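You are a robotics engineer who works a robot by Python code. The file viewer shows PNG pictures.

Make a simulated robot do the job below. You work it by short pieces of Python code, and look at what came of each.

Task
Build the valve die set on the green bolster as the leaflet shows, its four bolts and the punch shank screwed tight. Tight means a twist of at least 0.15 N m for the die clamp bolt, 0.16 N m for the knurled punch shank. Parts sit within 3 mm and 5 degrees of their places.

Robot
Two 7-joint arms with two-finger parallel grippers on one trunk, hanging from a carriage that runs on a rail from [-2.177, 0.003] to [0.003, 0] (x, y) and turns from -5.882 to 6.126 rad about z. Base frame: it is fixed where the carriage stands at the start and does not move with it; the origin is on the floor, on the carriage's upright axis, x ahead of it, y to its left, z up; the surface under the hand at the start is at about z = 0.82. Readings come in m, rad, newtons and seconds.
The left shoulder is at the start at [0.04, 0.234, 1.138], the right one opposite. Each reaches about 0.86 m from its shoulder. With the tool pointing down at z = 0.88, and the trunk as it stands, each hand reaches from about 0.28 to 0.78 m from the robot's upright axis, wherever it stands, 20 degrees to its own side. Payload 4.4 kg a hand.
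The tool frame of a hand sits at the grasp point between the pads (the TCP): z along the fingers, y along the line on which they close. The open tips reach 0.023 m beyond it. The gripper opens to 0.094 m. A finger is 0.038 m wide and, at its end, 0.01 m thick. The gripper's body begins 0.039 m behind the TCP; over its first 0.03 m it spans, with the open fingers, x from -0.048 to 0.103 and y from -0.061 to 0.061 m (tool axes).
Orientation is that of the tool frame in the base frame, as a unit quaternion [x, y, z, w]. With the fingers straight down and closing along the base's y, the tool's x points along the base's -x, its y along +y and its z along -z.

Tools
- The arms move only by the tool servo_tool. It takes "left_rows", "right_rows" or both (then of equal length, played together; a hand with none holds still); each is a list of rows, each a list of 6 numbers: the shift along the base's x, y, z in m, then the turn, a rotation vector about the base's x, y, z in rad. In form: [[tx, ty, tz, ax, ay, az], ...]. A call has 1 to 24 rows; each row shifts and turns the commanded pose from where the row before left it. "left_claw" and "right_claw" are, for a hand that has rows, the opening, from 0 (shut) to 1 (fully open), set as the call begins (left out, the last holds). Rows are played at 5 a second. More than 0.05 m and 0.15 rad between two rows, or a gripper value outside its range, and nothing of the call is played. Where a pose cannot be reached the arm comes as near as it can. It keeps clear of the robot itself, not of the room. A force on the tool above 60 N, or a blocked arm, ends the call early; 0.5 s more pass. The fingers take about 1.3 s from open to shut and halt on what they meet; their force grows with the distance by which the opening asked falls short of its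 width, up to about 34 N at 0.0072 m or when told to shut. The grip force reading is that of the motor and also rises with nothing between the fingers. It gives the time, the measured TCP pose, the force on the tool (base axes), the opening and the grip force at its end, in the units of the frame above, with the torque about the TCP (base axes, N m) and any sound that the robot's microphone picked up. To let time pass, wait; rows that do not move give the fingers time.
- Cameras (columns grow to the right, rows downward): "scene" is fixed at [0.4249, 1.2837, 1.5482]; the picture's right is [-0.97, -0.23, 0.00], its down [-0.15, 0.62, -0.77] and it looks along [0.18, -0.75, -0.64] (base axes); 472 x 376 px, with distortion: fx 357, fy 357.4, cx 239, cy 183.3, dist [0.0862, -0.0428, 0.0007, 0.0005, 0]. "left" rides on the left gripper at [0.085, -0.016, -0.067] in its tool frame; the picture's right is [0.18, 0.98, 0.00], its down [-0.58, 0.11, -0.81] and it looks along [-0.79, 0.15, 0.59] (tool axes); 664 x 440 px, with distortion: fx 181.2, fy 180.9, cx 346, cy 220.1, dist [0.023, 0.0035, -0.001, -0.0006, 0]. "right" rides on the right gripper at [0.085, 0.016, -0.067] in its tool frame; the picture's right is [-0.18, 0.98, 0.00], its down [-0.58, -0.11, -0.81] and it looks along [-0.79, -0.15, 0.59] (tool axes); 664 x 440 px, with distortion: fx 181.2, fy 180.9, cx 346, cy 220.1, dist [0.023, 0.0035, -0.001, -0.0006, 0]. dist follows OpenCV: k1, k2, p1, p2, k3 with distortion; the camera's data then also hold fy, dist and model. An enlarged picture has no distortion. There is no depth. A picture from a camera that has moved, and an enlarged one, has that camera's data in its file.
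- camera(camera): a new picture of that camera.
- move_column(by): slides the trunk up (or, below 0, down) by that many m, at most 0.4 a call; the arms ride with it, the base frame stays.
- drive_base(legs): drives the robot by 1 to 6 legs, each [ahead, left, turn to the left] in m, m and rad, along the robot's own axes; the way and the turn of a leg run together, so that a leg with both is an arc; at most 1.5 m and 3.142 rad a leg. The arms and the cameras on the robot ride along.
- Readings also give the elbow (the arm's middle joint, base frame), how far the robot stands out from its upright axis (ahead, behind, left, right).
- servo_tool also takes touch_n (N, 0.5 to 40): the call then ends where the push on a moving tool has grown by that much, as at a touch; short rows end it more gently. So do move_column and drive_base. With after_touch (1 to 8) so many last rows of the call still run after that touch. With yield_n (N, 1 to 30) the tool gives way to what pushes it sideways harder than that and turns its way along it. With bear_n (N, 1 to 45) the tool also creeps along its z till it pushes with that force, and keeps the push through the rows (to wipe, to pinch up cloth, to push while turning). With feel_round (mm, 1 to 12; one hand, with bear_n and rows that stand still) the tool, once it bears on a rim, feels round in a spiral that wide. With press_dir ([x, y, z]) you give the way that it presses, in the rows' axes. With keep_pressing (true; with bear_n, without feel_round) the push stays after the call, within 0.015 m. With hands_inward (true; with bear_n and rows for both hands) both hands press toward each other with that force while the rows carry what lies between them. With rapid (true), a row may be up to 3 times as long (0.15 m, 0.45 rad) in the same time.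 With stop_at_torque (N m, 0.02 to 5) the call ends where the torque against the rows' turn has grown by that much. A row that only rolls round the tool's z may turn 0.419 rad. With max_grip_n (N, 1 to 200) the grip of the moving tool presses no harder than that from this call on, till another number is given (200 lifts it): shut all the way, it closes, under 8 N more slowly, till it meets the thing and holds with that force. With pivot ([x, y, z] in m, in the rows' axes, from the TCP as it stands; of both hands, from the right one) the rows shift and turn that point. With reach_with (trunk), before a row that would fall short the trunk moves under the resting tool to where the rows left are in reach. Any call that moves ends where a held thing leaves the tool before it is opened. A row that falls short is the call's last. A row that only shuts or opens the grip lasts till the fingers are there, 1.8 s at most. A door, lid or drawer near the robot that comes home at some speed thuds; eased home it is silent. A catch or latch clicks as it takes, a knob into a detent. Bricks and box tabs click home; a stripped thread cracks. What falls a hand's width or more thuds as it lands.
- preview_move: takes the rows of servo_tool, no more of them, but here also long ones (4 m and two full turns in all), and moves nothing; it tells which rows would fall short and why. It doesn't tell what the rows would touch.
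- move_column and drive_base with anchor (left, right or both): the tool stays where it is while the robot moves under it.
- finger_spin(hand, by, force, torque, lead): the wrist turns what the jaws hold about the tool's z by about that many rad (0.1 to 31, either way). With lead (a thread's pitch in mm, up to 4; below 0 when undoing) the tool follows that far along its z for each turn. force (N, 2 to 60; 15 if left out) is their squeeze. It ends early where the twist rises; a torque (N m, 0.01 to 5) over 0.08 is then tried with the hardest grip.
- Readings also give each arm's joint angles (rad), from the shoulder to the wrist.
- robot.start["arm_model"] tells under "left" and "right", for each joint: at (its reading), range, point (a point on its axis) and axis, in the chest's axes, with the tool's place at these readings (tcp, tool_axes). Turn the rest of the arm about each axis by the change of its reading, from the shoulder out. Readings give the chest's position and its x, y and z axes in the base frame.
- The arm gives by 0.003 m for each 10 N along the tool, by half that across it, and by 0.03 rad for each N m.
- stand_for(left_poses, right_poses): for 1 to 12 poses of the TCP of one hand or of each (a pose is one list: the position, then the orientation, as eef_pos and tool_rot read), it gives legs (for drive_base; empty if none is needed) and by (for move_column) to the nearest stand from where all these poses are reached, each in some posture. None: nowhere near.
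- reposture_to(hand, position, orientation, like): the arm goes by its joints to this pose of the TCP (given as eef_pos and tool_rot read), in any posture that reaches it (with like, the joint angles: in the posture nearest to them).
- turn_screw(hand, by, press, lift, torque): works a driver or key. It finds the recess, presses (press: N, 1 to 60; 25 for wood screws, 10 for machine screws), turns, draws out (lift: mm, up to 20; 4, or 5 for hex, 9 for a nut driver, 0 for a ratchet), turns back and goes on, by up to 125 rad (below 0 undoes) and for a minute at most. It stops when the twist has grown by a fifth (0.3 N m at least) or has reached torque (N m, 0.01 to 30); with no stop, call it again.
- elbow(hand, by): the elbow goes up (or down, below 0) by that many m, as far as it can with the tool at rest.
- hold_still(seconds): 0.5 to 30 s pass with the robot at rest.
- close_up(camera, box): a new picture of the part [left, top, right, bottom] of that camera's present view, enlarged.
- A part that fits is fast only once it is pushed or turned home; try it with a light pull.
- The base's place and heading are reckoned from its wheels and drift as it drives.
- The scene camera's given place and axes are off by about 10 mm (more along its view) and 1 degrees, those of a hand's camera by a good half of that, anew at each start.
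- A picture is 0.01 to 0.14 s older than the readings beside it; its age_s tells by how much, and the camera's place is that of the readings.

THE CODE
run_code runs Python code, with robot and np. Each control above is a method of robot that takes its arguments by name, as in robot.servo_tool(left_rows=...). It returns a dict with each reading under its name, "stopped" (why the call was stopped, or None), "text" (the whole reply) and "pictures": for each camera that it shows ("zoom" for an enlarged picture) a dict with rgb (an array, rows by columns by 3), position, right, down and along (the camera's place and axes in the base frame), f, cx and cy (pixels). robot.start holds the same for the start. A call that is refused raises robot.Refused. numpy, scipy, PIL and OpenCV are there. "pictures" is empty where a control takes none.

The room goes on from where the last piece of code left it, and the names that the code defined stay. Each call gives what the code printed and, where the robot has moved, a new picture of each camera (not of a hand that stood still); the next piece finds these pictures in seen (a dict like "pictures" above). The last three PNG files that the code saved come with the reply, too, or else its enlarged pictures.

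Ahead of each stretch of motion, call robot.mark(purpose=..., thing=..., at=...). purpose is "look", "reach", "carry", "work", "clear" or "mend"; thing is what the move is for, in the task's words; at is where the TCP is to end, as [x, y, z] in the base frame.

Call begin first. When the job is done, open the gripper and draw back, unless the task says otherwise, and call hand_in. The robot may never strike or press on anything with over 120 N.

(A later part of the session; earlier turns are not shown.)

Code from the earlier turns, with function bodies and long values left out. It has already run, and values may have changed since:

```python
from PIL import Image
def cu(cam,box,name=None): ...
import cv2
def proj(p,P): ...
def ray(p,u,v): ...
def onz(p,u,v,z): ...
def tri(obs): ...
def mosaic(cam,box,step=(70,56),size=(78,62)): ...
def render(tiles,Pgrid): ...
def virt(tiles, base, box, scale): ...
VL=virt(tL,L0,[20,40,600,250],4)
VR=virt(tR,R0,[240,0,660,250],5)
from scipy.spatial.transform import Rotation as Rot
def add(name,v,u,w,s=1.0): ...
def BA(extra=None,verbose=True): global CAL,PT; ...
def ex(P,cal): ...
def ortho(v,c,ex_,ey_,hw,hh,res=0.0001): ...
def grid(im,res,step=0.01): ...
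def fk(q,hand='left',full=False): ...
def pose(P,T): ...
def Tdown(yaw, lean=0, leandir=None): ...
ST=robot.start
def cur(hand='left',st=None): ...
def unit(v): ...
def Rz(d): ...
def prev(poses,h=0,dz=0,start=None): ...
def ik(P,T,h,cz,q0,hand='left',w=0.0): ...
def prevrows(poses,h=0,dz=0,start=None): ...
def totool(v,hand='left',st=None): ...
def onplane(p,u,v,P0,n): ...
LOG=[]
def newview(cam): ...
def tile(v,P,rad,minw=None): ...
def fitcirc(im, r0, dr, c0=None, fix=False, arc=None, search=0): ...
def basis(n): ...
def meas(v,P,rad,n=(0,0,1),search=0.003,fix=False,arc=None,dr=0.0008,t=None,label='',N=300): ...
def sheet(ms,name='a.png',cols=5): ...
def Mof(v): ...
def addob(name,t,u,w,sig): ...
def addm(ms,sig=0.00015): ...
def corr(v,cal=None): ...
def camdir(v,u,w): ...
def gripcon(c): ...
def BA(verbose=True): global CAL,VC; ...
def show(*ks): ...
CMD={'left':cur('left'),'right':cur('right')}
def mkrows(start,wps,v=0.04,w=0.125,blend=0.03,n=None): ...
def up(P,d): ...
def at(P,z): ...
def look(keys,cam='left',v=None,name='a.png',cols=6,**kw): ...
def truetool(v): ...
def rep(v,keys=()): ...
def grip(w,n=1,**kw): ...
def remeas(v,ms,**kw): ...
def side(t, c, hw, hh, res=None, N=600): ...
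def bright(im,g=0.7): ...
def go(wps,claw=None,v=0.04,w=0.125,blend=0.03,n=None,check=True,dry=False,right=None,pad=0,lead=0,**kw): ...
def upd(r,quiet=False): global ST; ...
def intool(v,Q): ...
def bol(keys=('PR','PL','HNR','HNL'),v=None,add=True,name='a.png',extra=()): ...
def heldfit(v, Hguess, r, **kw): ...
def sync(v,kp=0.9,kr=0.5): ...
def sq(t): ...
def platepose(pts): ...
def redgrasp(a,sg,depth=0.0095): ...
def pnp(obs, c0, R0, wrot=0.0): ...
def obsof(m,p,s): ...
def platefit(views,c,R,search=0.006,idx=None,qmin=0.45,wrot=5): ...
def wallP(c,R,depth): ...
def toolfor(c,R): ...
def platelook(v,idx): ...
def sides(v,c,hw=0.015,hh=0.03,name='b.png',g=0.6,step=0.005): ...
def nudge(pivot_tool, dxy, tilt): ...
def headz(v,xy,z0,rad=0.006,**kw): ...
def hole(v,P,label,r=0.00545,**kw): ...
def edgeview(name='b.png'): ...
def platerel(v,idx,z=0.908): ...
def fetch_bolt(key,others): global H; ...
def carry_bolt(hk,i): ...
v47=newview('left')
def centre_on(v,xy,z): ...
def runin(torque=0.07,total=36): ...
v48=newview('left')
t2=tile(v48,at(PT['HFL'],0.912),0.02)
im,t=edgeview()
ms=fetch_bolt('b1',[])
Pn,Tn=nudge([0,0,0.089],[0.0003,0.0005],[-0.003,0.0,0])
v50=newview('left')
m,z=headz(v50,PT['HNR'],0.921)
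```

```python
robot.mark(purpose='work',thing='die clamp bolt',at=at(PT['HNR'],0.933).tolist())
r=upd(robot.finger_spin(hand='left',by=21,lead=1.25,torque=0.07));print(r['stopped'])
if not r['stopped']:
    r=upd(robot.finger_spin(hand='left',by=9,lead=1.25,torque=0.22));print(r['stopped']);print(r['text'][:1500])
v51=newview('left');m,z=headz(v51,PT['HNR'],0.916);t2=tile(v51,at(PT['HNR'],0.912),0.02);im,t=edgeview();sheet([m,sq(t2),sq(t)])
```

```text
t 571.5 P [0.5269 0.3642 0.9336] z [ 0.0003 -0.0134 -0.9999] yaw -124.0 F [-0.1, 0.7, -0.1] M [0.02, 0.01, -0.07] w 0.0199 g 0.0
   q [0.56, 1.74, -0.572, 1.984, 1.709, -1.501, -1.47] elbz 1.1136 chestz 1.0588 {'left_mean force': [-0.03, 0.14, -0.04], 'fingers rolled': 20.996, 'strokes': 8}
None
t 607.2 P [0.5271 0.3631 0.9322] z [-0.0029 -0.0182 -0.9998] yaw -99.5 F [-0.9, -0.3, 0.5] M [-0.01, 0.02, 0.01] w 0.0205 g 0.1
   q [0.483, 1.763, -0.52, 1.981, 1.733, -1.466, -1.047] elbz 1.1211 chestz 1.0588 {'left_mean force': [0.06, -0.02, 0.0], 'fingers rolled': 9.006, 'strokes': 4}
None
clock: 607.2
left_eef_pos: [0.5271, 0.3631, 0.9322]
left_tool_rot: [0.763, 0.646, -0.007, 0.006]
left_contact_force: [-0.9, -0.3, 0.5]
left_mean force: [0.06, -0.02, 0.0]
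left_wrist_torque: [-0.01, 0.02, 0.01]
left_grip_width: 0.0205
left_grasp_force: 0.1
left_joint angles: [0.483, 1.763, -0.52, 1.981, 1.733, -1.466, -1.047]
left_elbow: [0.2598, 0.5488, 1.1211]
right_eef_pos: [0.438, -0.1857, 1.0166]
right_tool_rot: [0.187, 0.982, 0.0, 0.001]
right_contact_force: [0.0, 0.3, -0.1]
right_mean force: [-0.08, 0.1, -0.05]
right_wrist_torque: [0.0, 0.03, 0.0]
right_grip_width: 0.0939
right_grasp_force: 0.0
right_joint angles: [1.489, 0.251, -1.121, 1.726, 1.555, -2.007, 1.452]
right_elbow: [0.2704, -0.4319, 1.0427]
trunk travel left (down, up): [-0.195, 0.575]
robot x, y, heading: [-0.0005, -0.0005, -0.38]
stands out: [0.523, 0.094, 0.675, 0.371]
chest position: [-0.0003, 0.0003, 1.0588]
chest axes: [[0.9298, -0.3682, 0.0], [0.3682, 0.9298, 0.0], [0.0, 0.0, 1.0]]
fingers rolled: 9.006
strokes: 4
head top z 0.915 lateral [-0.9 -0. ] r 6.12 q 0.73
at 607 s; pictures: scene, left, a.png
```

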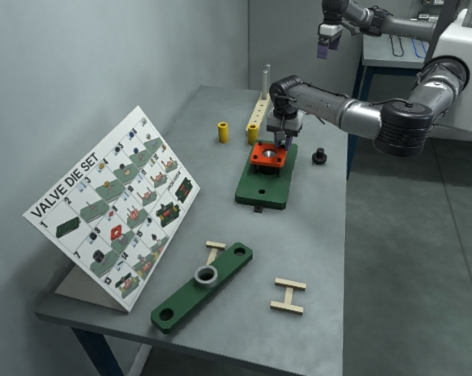

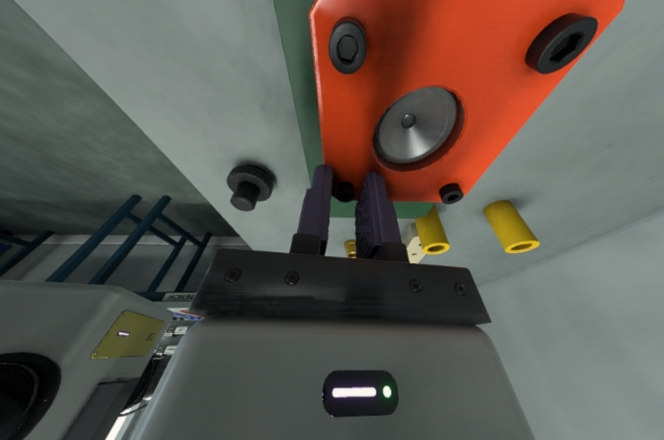

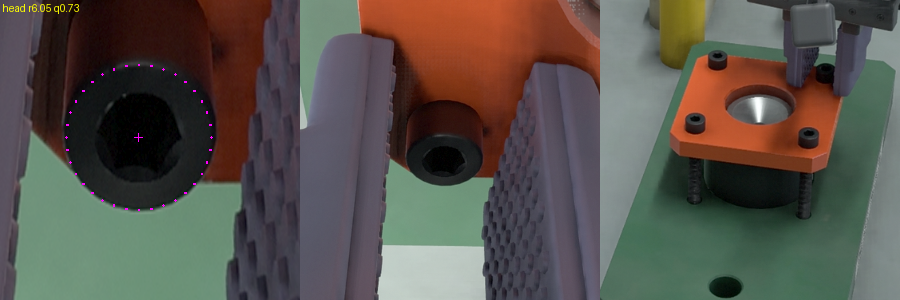

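```python
def socket(v,xy,z=0.9155):
    t=tile(v,at(xy,z),0.01);m=meas(v,at(xy,z),0.0061,dr=0.0005,search=0.003,t=t)
    im=ortho(corr(t),m['Q'],[1,0,0],[0,-1,0],0.0075,0.0075,0.00005)[:300,:300];return bright(np.clip(im.astype(float)*2.5,0,255),0.7)
def roll(a,n,**kw):
    z=cur()[1][:,2];return upd(robot.servo_tool(left_rows=[[0.,0,0]+(z*a).tolist()]*n,**kw))
s0=socket(v51,PT['HNR'])
grip(0)
r=roll(0.06,10,stop_at_torque=0.22);print(r['stopped'])
v52=newview('left');s1=socket(v52,PT['HNR']);sheet([s0,s1])
```

```text
t 608.0 P [0.5271 0.3631 0.9321] z [-0.0029 -0.0182 -0.9998] yaw -99.5 F [-0.8, -0.7, -0.1] M [0.0, 0.02, -0.02] w 0.0121 g 34.0
   q [0.483, 1.763, -0.52, 1.981, 1.733, -1.466, -1.047] elbz 1.1211 chestz 1.0588 {'left_mean force': [0.07, -0.15, 0.16]}
t 611.1 P [0.5266 0.3628 0.9321] z [-0.0066 -0.0202 -0.9998] yaw -133.8 F [-1.0, 1.5, 0.6] M [0.05, 0.05, 0.15] w 0.0114 g 33.9
   q [0.504, 1.754, -0.534, 1.981, 1.73, -1.48, -1.644] elbz 1.1145 chestz 1.0588 {}
None
at 611 s; pictures: scene, left, a.png
```

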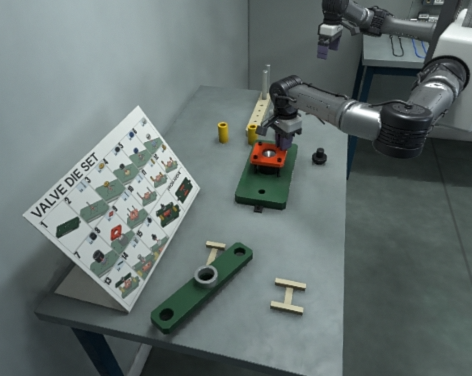

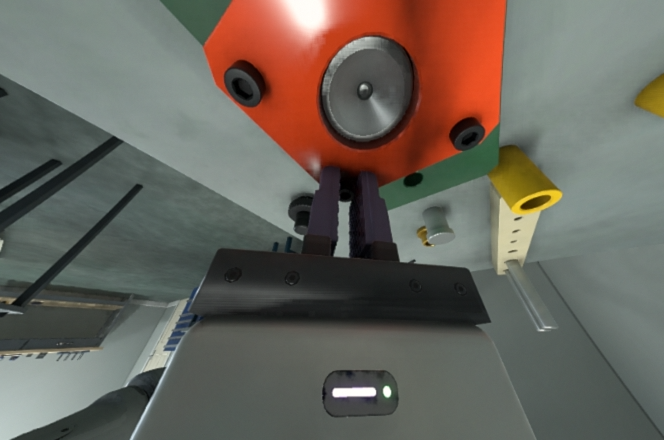

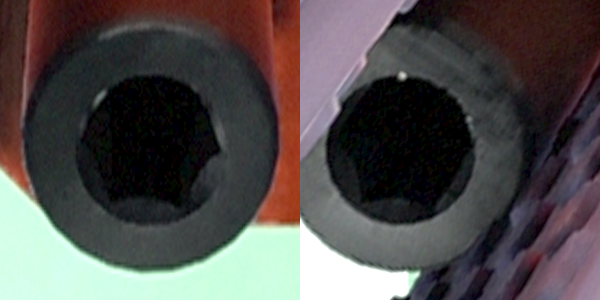

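```python
r=robot.camera(camera='left');print([k for k in r.keys()])
Ms=[];
for i in range(12):
    r=robot.camera(camera='left')
    if 'left_wrist_torque' in r: Ms.append(r['left_wrist_torque'])
print(np.array(Ms))
Mz=np.array([l['left_wrist_torque'] for l in LOG if l['left_grasp_force']<1]);print(Mz.mean(0),Mz.std(0),len(Mz))
```

```text
['stopped', 'text', 'taken', 'pictures']
[]
[ 0.0045 -0.0026  0.001 ] [0.0253 0.0176 0.0249] 42
at 611 s; pictures: none, as the robot has not moved
```

```python
def tq(n=8):
    Ms=[]
    for i in range(n):
        r=upd(robot.hold_still(seconds=0.5),quiet=True);Ms.append(r['left_wrist_torque'])
    Ms=np.array(Ms);print('Mz',Ms[:,2],'mean',Ms.mean(0),'F',r.get('left_mean force'));return Ms
Ms=tq(10);print(LOG[-1]['text'][:600])
```

```text
Mz [ 0.07  0.05  0.04  0.02  0.04  0.05 -0.01  0.03  0.04  0.  ] mean [0.056 0.023 0.033] F [-0.95, 2.43, 0.38]
clock: 616.2
left_eef_pos: [0.5257, 0.3627, 0.9329]
left_tool_rot: [0.92, 0.393, -0.007, 0.008]
left_contact_force: [-0.1, 1.2, 0.1]
left_mean force: [-0.95, 2.43, 0.38]
left_wrist_torque: [0.03, 0.03, 0.0]
left_grip_width: 0.0114
left_grasp_force: 34.9
left_joint angles: [0.503, 1.754, -0.532, 1.983, 1.73, -1.48, -1.646]
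left_elbow: [0.2572, 0.5499, 1.1145]
right_eef_pos: [0.4378, -0.1852, 1.0165]
right_tool_rot: [0.187, 0.982, 0.0, 0.001]
right_contact_force: [-0.5, -0.9, -0.1]
right_mean force: [0.17, -0.14, -0.26]
right_wrist_torque: [-0.06, 0.0, -0.01]
right_grip_width: 0.0939
right_grasp
at 616 s; pictures: scene
```

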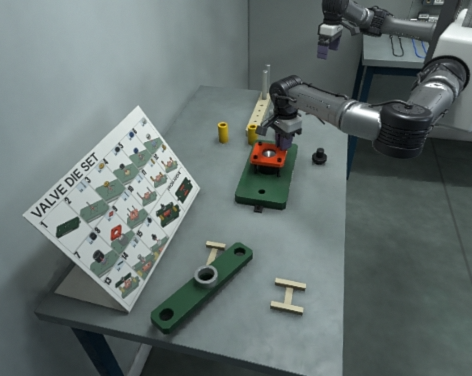

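```python
r=roll(0.2,4,stop_at_torque=0.2);print(r['stopped']);print([l for l in r['text'].split('\n') if 'torque' in l or 'sound' in l or 'twist' in l])
v53=newview('left');s2=socket(v53,PT['HNR']);sheet([s0,s1,s2])
```

```text
t 617.8 P [0.5273 0.3638 0.9322] z [-0.008  -0.016  -0.9998] yaw -179.9 F [0.1, 2.4, 0.6] M [0.06, 0.07, 0.04] w 0.0114 g 33.7
   q [0.529, 1.749, -0.553, 1.981, 1.723, -1.487, -2.452] elbz 1.1158 chestz 1.0588 {}
None
['left_wrist_torque: [0.06, 0.07, 0.04]', 'right_wrist_torque: [0.01, 0.02, 0.01]']
at 618 s; pictures: scene, left, a.png
```

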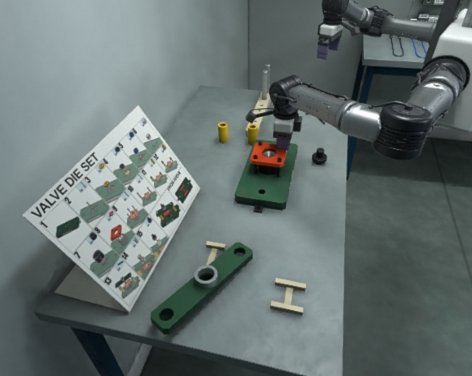

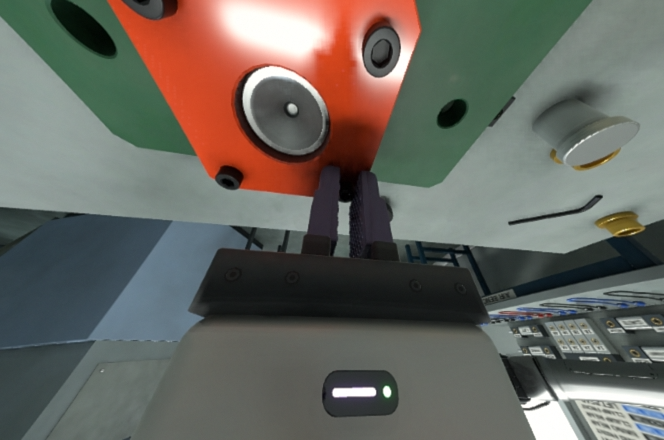

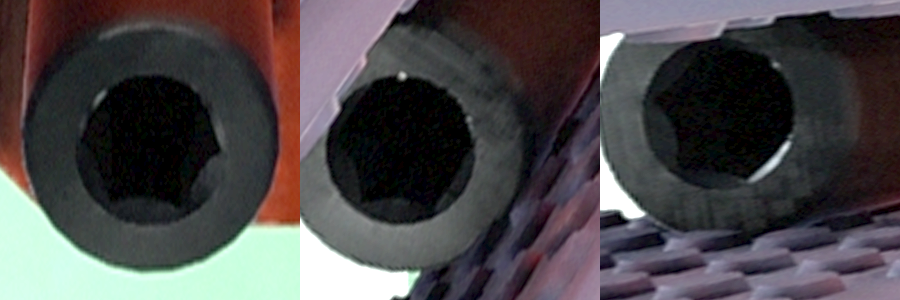

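```python
r=upd(robot.finger_spin(hand='left',by=2.0,lead=1.25,force=60,torque=0.17));print(r['stopped']);print([l for l in r['text'].split('\n') if not l.startswith(('left_','right_','chest','trunk','robot','stands'))])
v54=newview('left');s3=socket(v54,PT['HNR']);sheet([s0,s1,s2,s3])
```

```text
t 641.0 P [0.5278 0.364  0.9321] z [-0.0106 -0.0156 -0.9998] yaw 176.0 F [0.0, -0.3, -1.1] M [0.02, -0.02, -0.06] w 0.0195 g 0.0
   q [0.522, 1.747, -0.546, 1.979, 1.723, -1.491, -2.522] elbz 1.1158 chestz 1.0588 {'left_mean force': [-0.09, -0.03, 0.13], 'fingers rolled': 2.007, 'strokes': 3}
None
['clock: 641.0', 'fingers rolled: 2.007', 'strokes: 3']
at 641 s; pictures: scene, left, a.png
```

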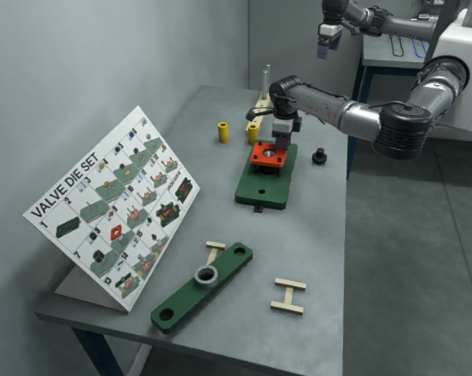

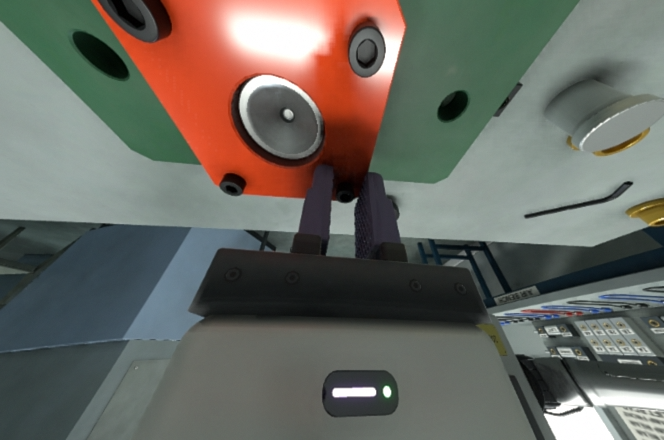

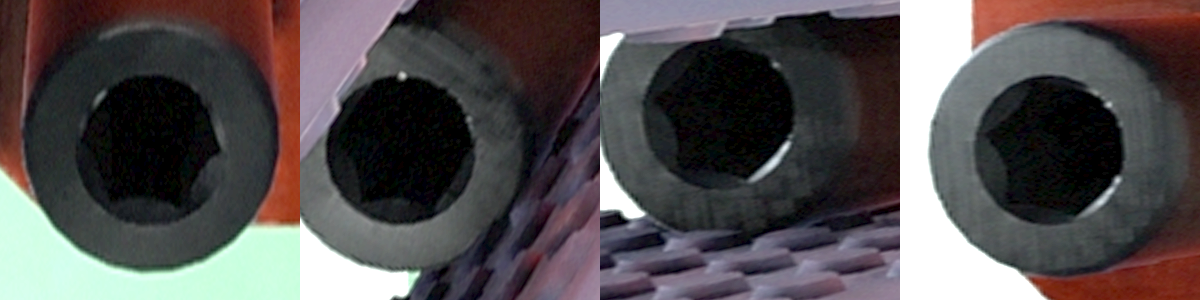

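```python
vs=newview('scene');kc=np.array([0.44,0.015,0.824]);t=tile(vs,kc,0.06);t2=tile(v54,kc,0.06)
ims=[grid(bright(ortho(corr(x),kc,[1,0,0],[0,-1,0],.06,.06,.0002)),.0002) for x in (VL,VR,t)]
Image.fromarray(np.hstack(ims)).save('a.png');print(PT['key6'])
```

```text
[0.4365 0.017  0.8272]
at 641 s; pictures: a.png
```

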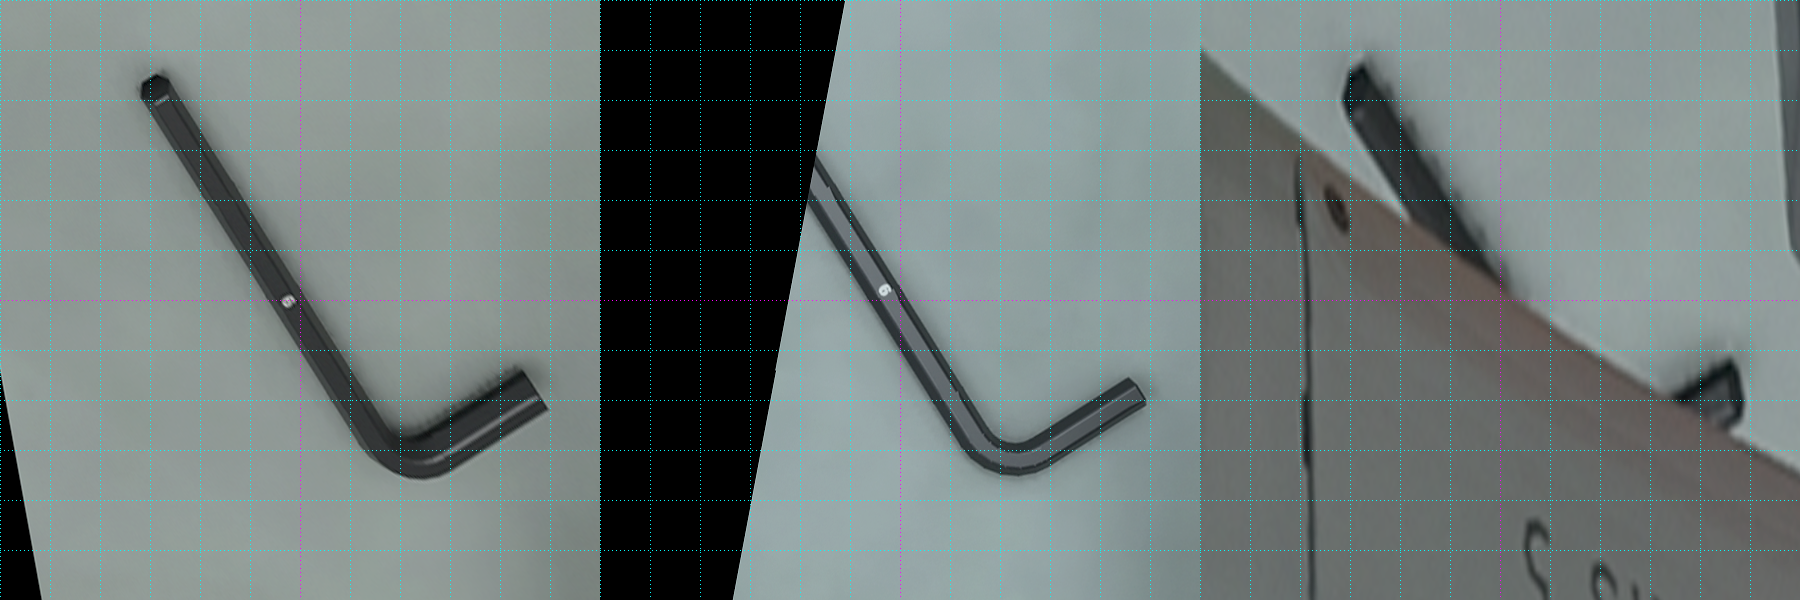

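```python
KC=np.array([0.4596,-0.0204,0.824]);KL=unit([-0.53,0.848,0]);KS=np.array([KL[1],-KL[0],0])
TRp=Tdown(np.degrees(np.arctan2(KL[1],KL[0]))-180);PRp=at(KC+0.068*KL,0.8447);print(TRp[:,0],PRp)
def Tpres(phi):
    z=np.array([np.cos(np.radians(phi)),np.sin(np.radians(phi)),0]);x=np.array([0,0,-1.]);return np.stack([x,np.cross(z,x),z],1)
PRh=np.array([0.49,0.035,0.96]);TRh=Tpres(15)
def go2(left=None,right=None,lclaw=None,rclaw=None,v=0.04,w=0.125,blend=0.03,dry=False,lead=0,**kw):
    W={'left':left,'right':right};W={h:x for h,x in W.items() if x}
    n=max(len(mkrows(CMD[h],x,v,w,blend)[0]) for h,x in W.items());R={h:mkrows(CMD[h],x,v,w,blend,n) for h,x in W.items()}
    rows={h:[[0.]*6]*lead+R[h][0] for h in W};n+=lead
    if dry: print(n,robot.preview_move(**{h+'_rows':rows[h][:24] for h in W})['text']);return
    for i in range(0,n,24):
        a={h+'_rows':rows[h][i:i+24] for h in W};t=robot.preview_move(**a)['text']
        if 'every row is in reach' not in t: raise RuntimeError(t)
        for h,c in(('left',lclaw),('right',rclaw)):
            if c is not None: a[h+'_claw']=float(np.clip(c/0.094,0,1))
        r=upd(robot.servo_tool(**a,**kw),quiet=True)
        if r['stopped']:
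            for h in W: CMD[h]=cur(h)
            print('STOPPED',r['stopped']);break
    else:
        for h in W: CMD[h]=R[h][1]
    for h in W:
        P,T=cur(h);print(h,'t',r['clock'],'P',P,'err',np.round((P-R[h][1][0])*1000,1),np.round(Rot.from_matrix(T@R[h][1][1].T).as_rotvec()*1000,1),'F',ST[h+'_contact_force'],'w',ST[h+'_grip_width'],'q',ST[h+'_joint angles'],'elbow',ST[h+'_elbow'])
    return r
def rowsof(start,poses):
    P,T=start;rows=[]
    for Q,U in poses: rows.append(list(map(float,np.r_[np.asarray(Q)-P,Rot.from_matrix(U@T.T).as_rotvec()])));P,T=np.asarray(Q),U
    return rows
CMD['right']=cur('right');CMD['left']=cur('left')
KH=PRh+0.02*TRh[:,2];PLh=KH+[0,0,0.066]
rr=[(at(PRp,0.9),TRp),(PRp,TRp),(at(PRp,0.9),TRp),(PRh,TRh),(PRh,TRh)]
P,T=CMD['left'];ll=[(P,T),(P,T),(at(P,0.97),Tdown(-170)),(PLh+[0,0.03,0.045],Tdown(-75)),(PLh,Tdown(-75))]
print(robot.preview_move(right_rows=rowsof(CMD['right'],rr),left_rows=rowsof(CMD['left'],ll))['text'])
q=np.array(ST['right_joint angles'])
for Q,U in rr: q,e=ik(Q,U,-21.6,1.058,q,'right');print(np.round(q,2),e)
```

```text
[-0.53   0.848  0.   ] [0.4236 0.0373 0.8447]
every row is in reach
[ 1.3  -0.22 -1.31  1.55  1.29 -1.88  2.33] 5.364869846771353e-08
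[ 1.23 -0.2  -1.39  1.54  1.22 -1.8   2.3 ] 1.0175596193096933e-08
[ 1.31 -0.22 -1.31  1.55  1.29 -1.88  2.33] 1.1514847519441349e-08
[ 1.78 -0.14 -2.02  1.92 -0.06 -1.39  2.1 ] 1.0865283336384719e-07
[ 1.78 -0.14 -2.02  1.92 -0.06 -1.39  2.1 ] 1.1532115268793859e-13
at 641 s; pictures: scene
```

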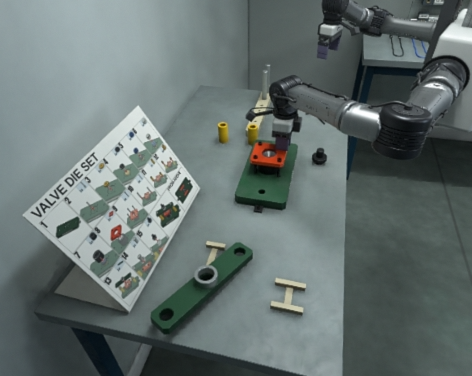

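```python
robot.mark(purpose='reach',thing='hex key',at=PRp.tolist())
go2(right=[(at(PRp,0.93)+[0,-0.03,0],Tdown(-52)),(at(PRp,0.872),TRp)],rclaw=0.024)
vr=newview('right');t=tile(vr,kc+[-0.01,0.02,0],0.04)
im=grid(bright(ortho(corr(t),kc,[1,0,0],[0,-1,0],.06,.06,.0002)),.0002)
Image.fromarray(np.hstack([im,cv2.resize(bright(t['rgb']),(905,600))])).save('a.png')
```

```text
right t 643.6 P [0.4239 0.0387 0.8723] err [0.3 1.4 0.3] [-4.3  4.7  1.7] F [-0.3, 0.2, 0.5] w 0.0244 q [1.497, -0.185, -1.566, 1.548, 1.499, -1.592, 2.367] elbow [0.325, -0.2715, 1.0331]
at 644 s; pictures: scene, right, a.png
```

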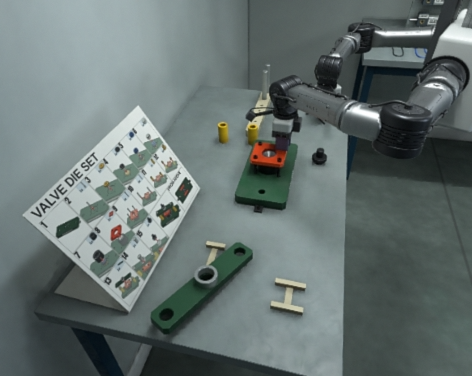

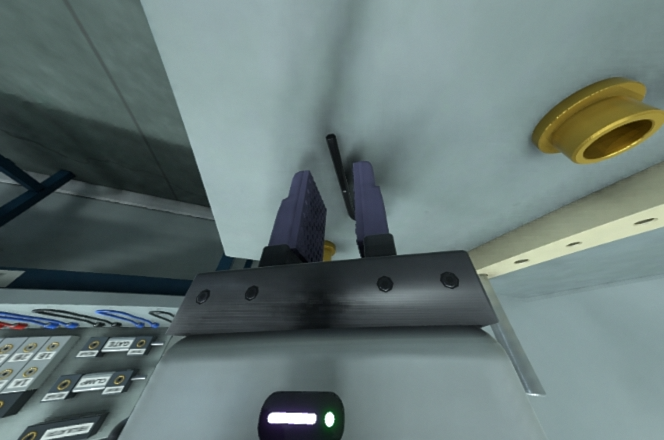

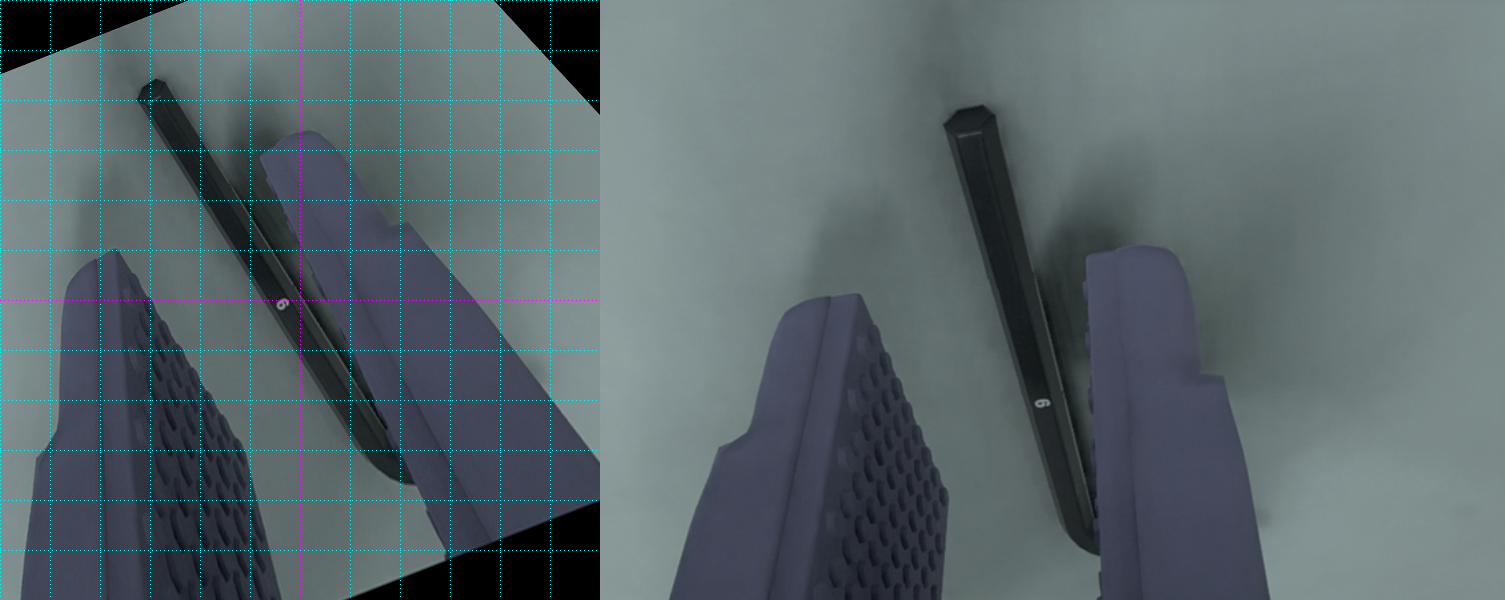

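```python
PRp=PRp+[-0.0006,-0.0006,0]
go2(right=[(at(PRp,0.8425),TRp)],v=0.005,touch_n=3)
r=upd(robot.servo_tool(right_rows=[[0.]*6],right_claw=0.0),quiet=True);print(ST['right_eef_pos'],ST['right_grip_width'],ST['right_grasp_force'],ST['right_contact_force'])
RPICK=cur('right')
vr=newview('right');t=tile(vr,kc+[-0.01,0.02,0],0.035);Image.fromarray(bright(t['rgb'])).save('a.png')
```

```text
STOPPED stopped in row 8 (right hand): the force on the tool changed by as much as was asked; the commanded pose now lies on the row's line, as far along as the tool got
right t 646.0 P [0.4234 0.0366 0.8424] err [ 0.4 -0.1 -0.1] [-3.5  1.9  3.4] F [0.3, 0.0, 0.9] w 0.0244 q [1.457, -0.183, -1.614, 1.543, 1.463, -1.548, 2.36] elbow [0.3201, -0.2758, 1.0183]
[0.4234, 0.0366, 0.8424] 0.0056 33.5 [-0.6, 0.2, -0.3]
at 647 s; pictures: scene, right, a.png
```

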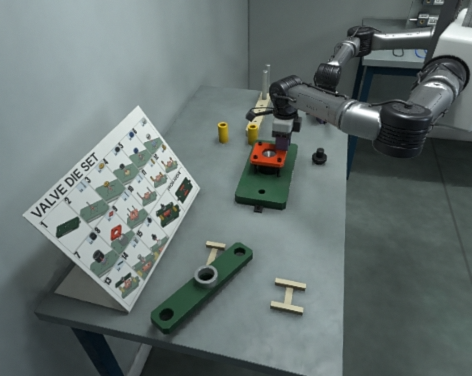

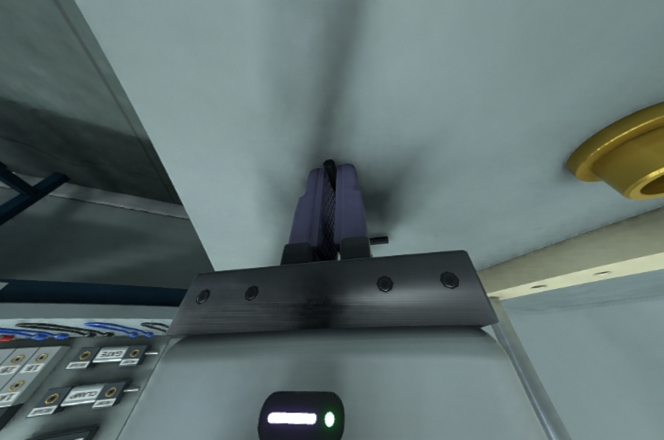

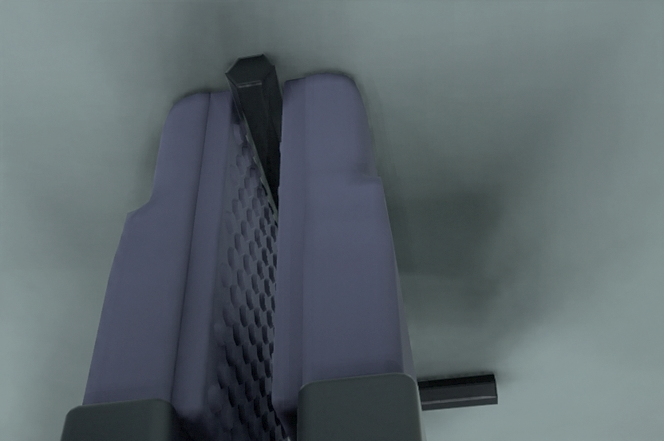

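```python
CMD['right']=(RPICK[0],TRp);CMD['left']=cur('left');P,T=CMD['left']
robot.mark(purpose='carry',thing='hex key',at=PRh.tolist())
go2(right=[(at(RPICK[0],0.9),TRp),(PRh,TRh)],left=[(at(P,0.975),Tdown(-176)),([0.52,0.22,1.062],Tdown(-120)),(PLh+[0,0,0.042],Tdown(-75))],lclaw=0.024,blend=0.025)
v55=newview('left');vr=newview('right');vs=newview('scene');kt=KH+[0,0,0.05]
t=tile(v55,kt,0.035);t2=tile(vr,kt,0.05);t3=tile(vs,kt,0.05)
Image.fromarray(np.hstack([cv2.resize(bright(t['rgb']),(679,450)),cv2.resize(bright(t2['rgb']),(679,450)),cv2.resize(bright(t3['rgb']),(565,450))])).save('a.png')
```

```text
left t 651.4 P [0.5083 0.0401 1.068 ] err [-1.  -0.1  0. ] [2.8 0.4 2. ] F [0.3, -0.2, 0.2] w 0.0236 q [1.859, 0.848, -1.435, 1.927, 1.881, -1.831, 0.202] elbow [0.46, 0.3496, 1.1386]
right t 651.4 P [0.4895 0.0356 0.9618] err [-0.5  0.6  1.8] [-0.6  4.2 -1. ] F [-0.4, -0.4, 0.0] w 0.0056 q [1.874, -0.187, -2.087, 1.922, -0.009, -1.391, 2.213] elbow [0.3143, -0.2726, 1.15]
at 651 s; pictures: scene, right, left, a.png
```

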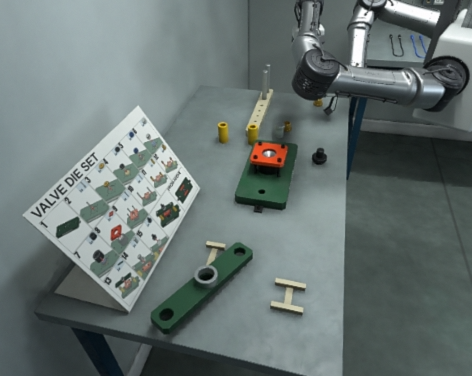

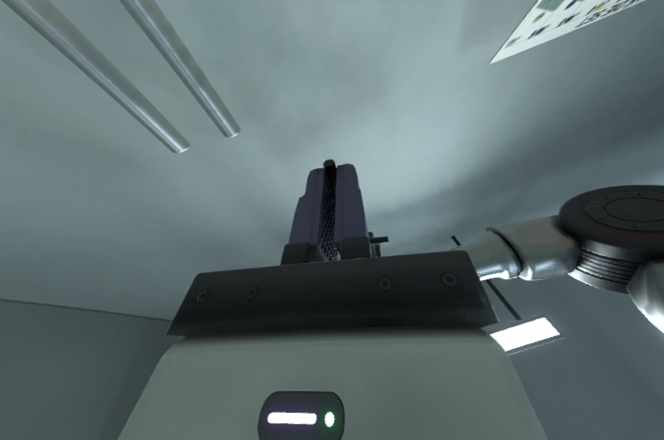

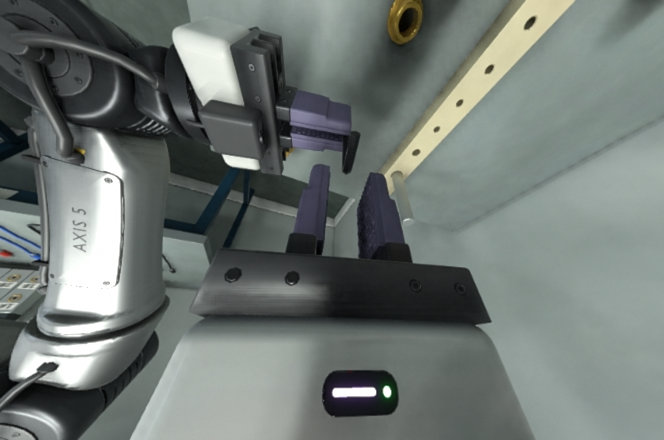

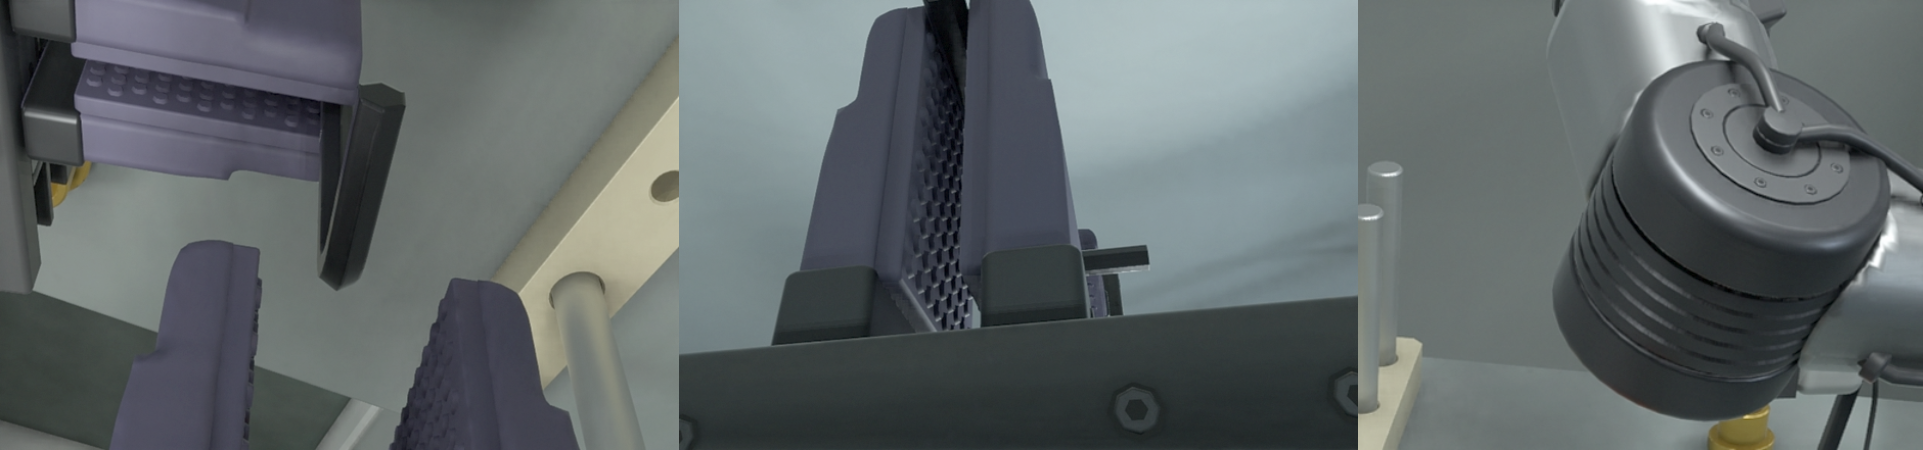

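```python
P,T=truetool(v55);Pr,Tr=cur('right');kcorner=Pr-0.068*Tr[:,0]+0.0198*Tr[:,2];print('corner in left tool',T.T@(kcorner-P)*1000,'short dir',T.T@Tr[:,1],'long dir',T.T@Tr[:,0])
zt=(T.T@(kcorner-P))[2]
im=grid(bright(ortho(corr(t),P+T@[0.015,0,zt],T[:,1],-T[:,0],.015,.03,.0001),0.55),.0001,0.005)
im2=grid(bright(ortho(corr(t),P+T@[0.0,0,zt+0.02],T[:,1],T[:,2],.015,.03,.0001),0.55),.0001,0.005)
Image.fromarray(np.hstack([im,im2])).resize((900,900),Image.BICUBIC).save('a.png')
```

```text
corner in left tool [ 0.1972  0.7869 38.4111] short dir [1.     0.0025 0.0013] long dir [-0.0013 -0.0031  1.    ]
at 651 s; pictures: a.png
```

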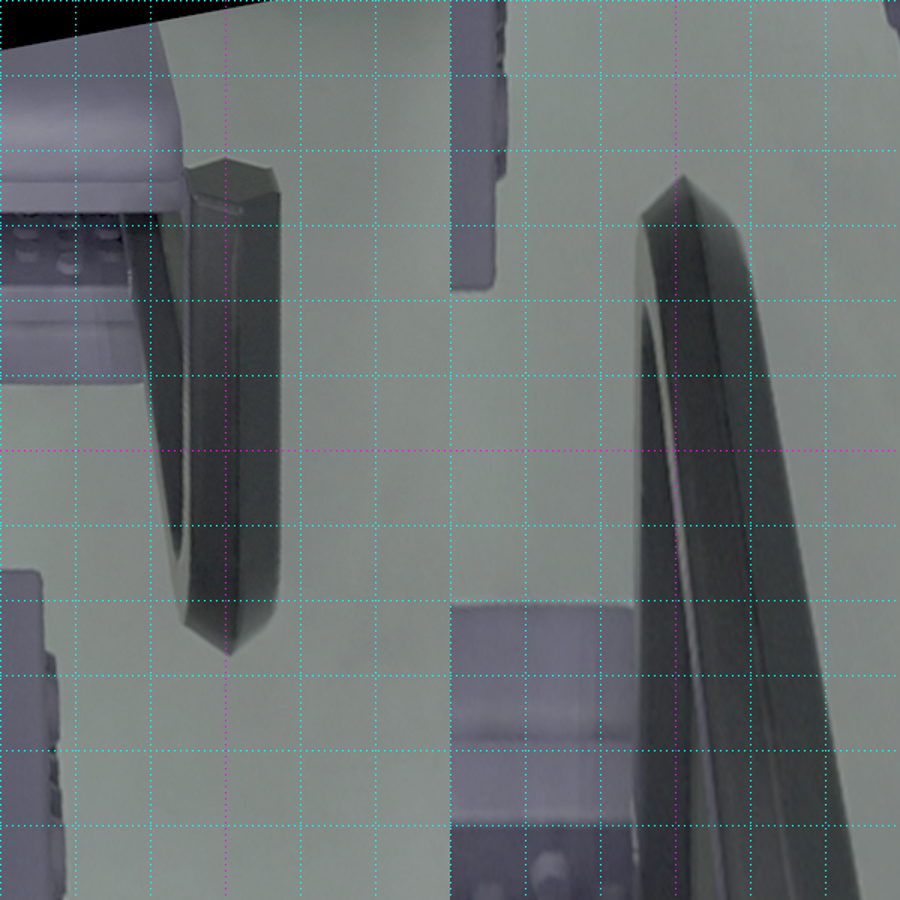

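```python
robot.mark(purpose='reach',thing='hex key',at=PLh.tolist())
Pc,Tc=CMD['left'];go([(Pc+T@[0.0002,0.0005,0.042],None)],v=0.015)
grip(0)
LHAND=(CMD['left'][0].copy(),CMD['left'][1].copy())
assert 0.003<ST['left_grip_width']<0.008
r=upd(robot.servo_tool(right_rows=[[0.]*6],right_claw=0.026/0.094));print(ST['right_grip_width'])
v56=newview('left');P,T=truetool(v56);t=tile(v56,P+T@[0.005,0,0.04],0.045);vr=newview('right');t2=tile(vr,KH,0.04)
Image.fromarray(np.hstack([cv2.resize(bright(t['rgb']),(679,450)),cv2.resize(bright(t2['rgb']),(679,450))])).save('a.png')
```

```text
t 652.7 P [0.5091 0.0411 1.0259] z [-0.0032  0.0024 -1.    ] yaw -75.0 F [-0.3, -0.4, -0.1] M [0.0, -0.01, 0.03] w 0.0236 g 0.1
   q [1.785, 0.869, -1.457, 1.976, 1.813, -1.77, 0.206] elbz 1.1185 chestz 1.0556 {}
   err mm [-0.6  0.5 -0.1] mrad [ 2.4  3.2 -0.8]
t 653.5 P [0.5089 0.041  1.0259] z [-0.0032  0.0024 -1.    ] yaw -75.0 F [-0.1, -0.5, -0.8] M [-0.01, 0.04, -0.04] w 0.0055 g 34.0
   q [1.784, 0.869, -1.456, 1.976, 1.813, -1.77, 0.206] elbz 1.1185 chestz 1.0556 {'left_mean force': [-0.39, 0.11, 0.43]}
t 654.5 P [0.509  0.0411 1.0258] z [-0.0032  0.0024 -1.    ] yaw -75.0 F [0.6, -0.3, -0.1] M [0.05, 0.01, 0.01] w 0.0054 g 34.6
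   q [1.784, 0.869, -1.457, 1.976, 1.813, -1.77, 0.206] elbz 1.1185 chestz 1.0556 {'left_mean force': [-0.45, -0.04, 0.24]}
0.0256
at 655 s; pictures: scene, right, left, a.png
```

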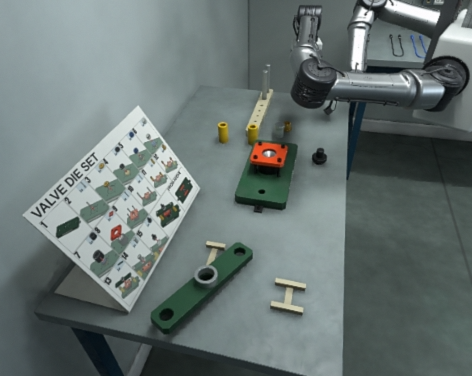

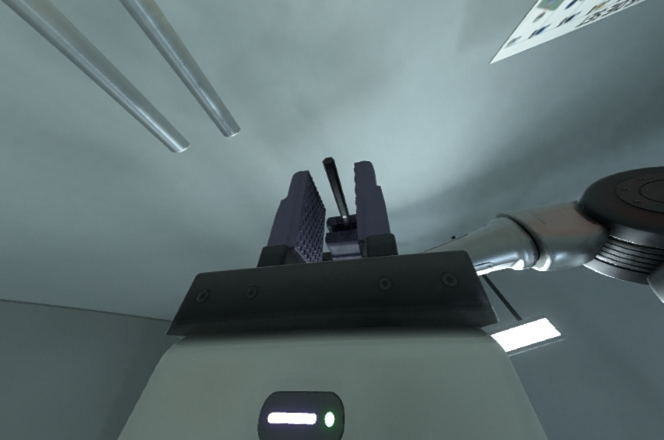

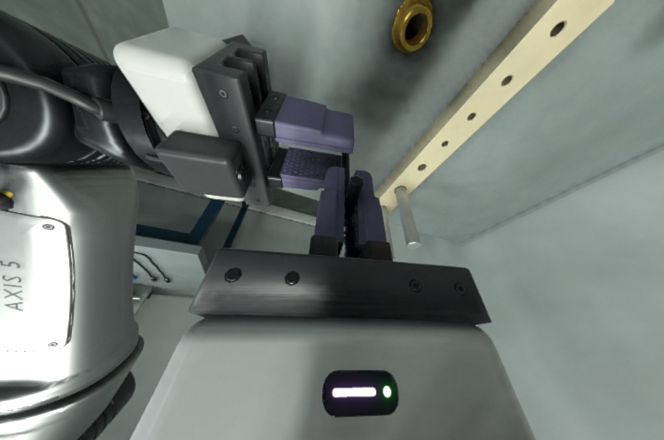

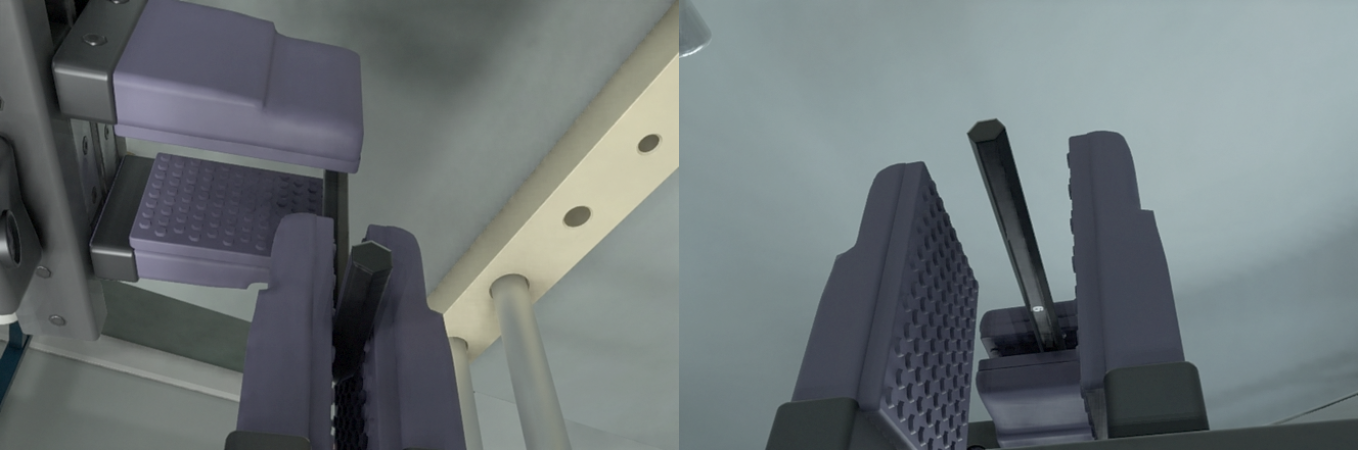

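```python
robot.mark(purpose='carry',thing='hex key',at=at(PT['HNR'],1.009).tolist())
Pc,Tc=CMD['left']
go([(Pc+0.035*TRh[:,2],Tc),([0.54,0.2,1.026],Tdown(-35)),(at(PT['HNR'],1.024)+[0,-0.012,0],Tdown(0)),(at(PT['HNR'],1.009),Tdown(0))],blend=0.02)
v57=newview('left');_,msb=bol(('PR','PL'),v=v57);rep(v57,['HNR'])
S=sides(v57,at(PT['HNR'],0.935),hh=0.03,hw=0.012);sheet([socket(v57,PT['HNR'])])
```

```text
t 658.1 P [0.5255 0.3652 1.0111] z [-0.004 -0.004 -1.   ] yaw 0.1 F [-0.5, 0.1, -0.1] M [0.03, 0.0, -0.01] w 0.0054 g 33.8
   q [1.799, 1.609, -1.452, 1.939, 1.696, -1.895, 0.73] elbz 1.0635 chestz 1.0604 {}
   err mm [-2.1  1.3  2.1] mrad [-4.  4.  2.]
[('PR', [1.2, -0.7], 0.94), ('PL', [1.2, 0.7], 0.68)]
cal [ 1.6274 -0.1896 -3.1347  5.6325 -7.4065 -0.0377] g [ 0.1873  1.4079 -0.1687] rms 0.47 bad [('PR', 1, 2.7)]
true-cmd mm [-1.8  2.   2.8] mrad [-3.6  2.7  1.9]
HNR [0.5276 0.3639 0.8498] in tool [ -2.3  -1.4 162. ]
axes [-0.9948 -0.1023  0.    ] [ 0.1417 -0.9899  0.    ]
at 658 s; pictures: scene, left, b.png, a.png
```

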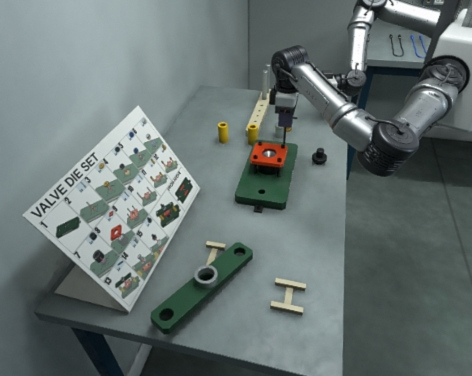

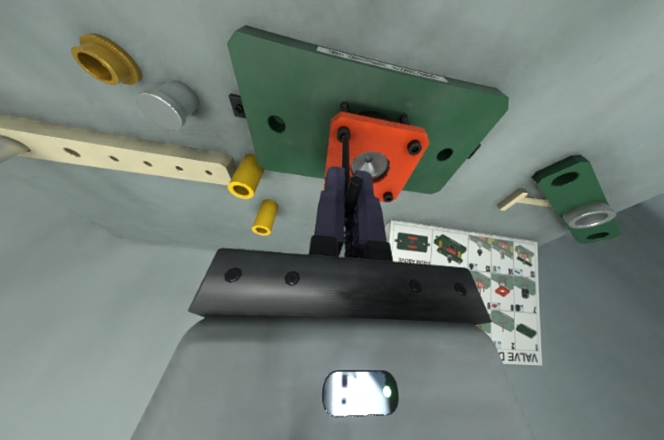

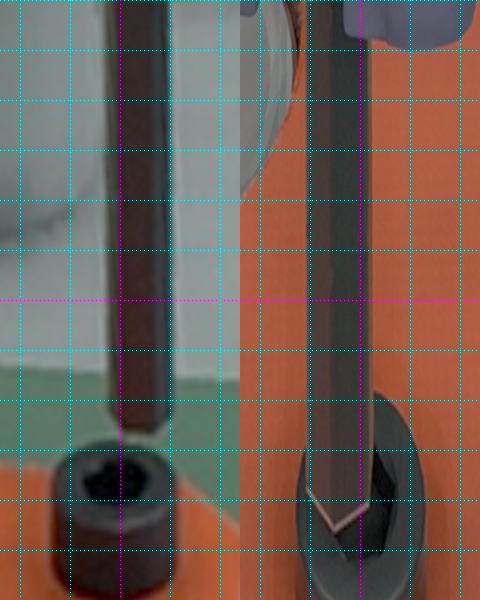

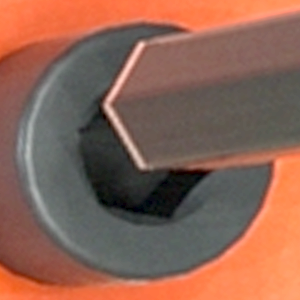

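```python
def socket(v,xy,z=0.9162,g=2.2):
    t=tile(v,at(xy,z),0.01);im=ortho(corr(t),at(xy,z),[1,0,0],[0,-1,0],0.0075,0.0075,0.0000375)[:400,:400];return bright(np.clip(im.astype(float)*g,0,255),0.7)
sheet([socket(v57,PT[k]) for k in('HNR','HNL','HFL','HFR')])
```

```text
at 658 s; pictures: a.png
```

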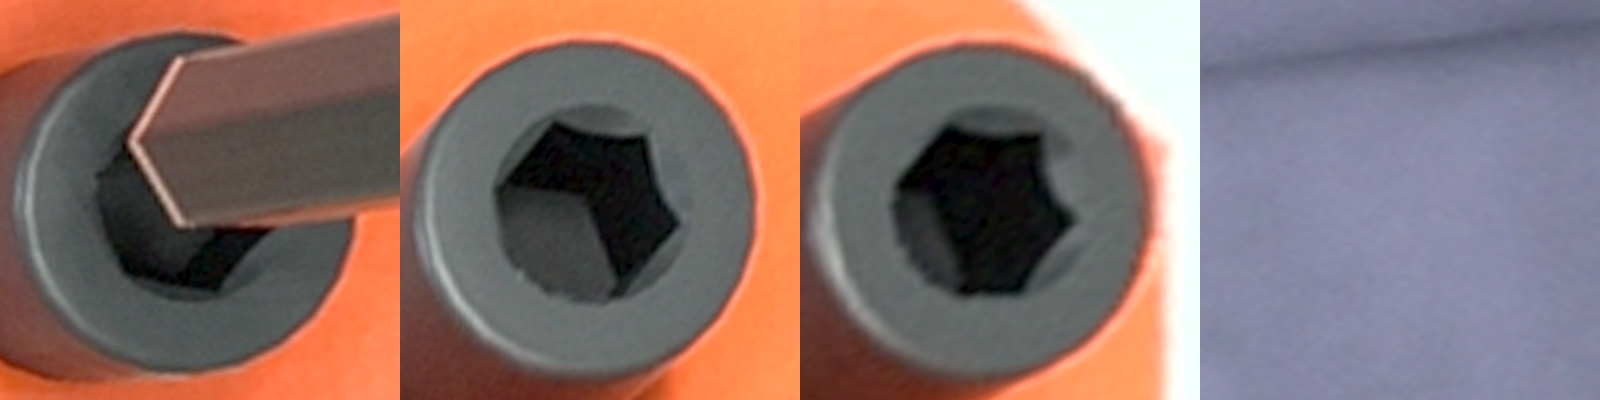

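```python
robot.mark(purpose='work',thing='die clamp bolt',at=at(PT['HNR'],1.0).tolist())
Pn,Tn=nudge([0,0,0.088],[0.0025,-0.0017],[0.002,-0.0015,np.radians(-11)])
go([(up(Pn,-0.005),Tn)],v=0.005,w=0.07)
v58=newview('left');S=sides(v58,at(PT['HNR'],0.925),hh=0.02,hw=0.012);sheet([socket(v58,PT['HNR'])])
```

```text
t 659.5 P [0.529  0.3616 1.0054] z [ 0.0004  0.004  -1.    ] yaw -11.1 F [-0.4, 0.2, 0.3] M [0.01, -0.01, -0.01] w 0.0054 g 34.3
   q [1.777, 1.602, -1.452, 1.939, 1.682, -1.876, 0.536] elbz 1.0662 chestz 1.0604 {}
   err mm [-1.  -0.4  1.4] mrad [ 2.1  1.3 -2.4]
axes [-0.9948 -0.1023  0.    ] [-0.0124 -0.9999  0.    ]
at 659 s; pictures: scene, left, b.png, a.png
```

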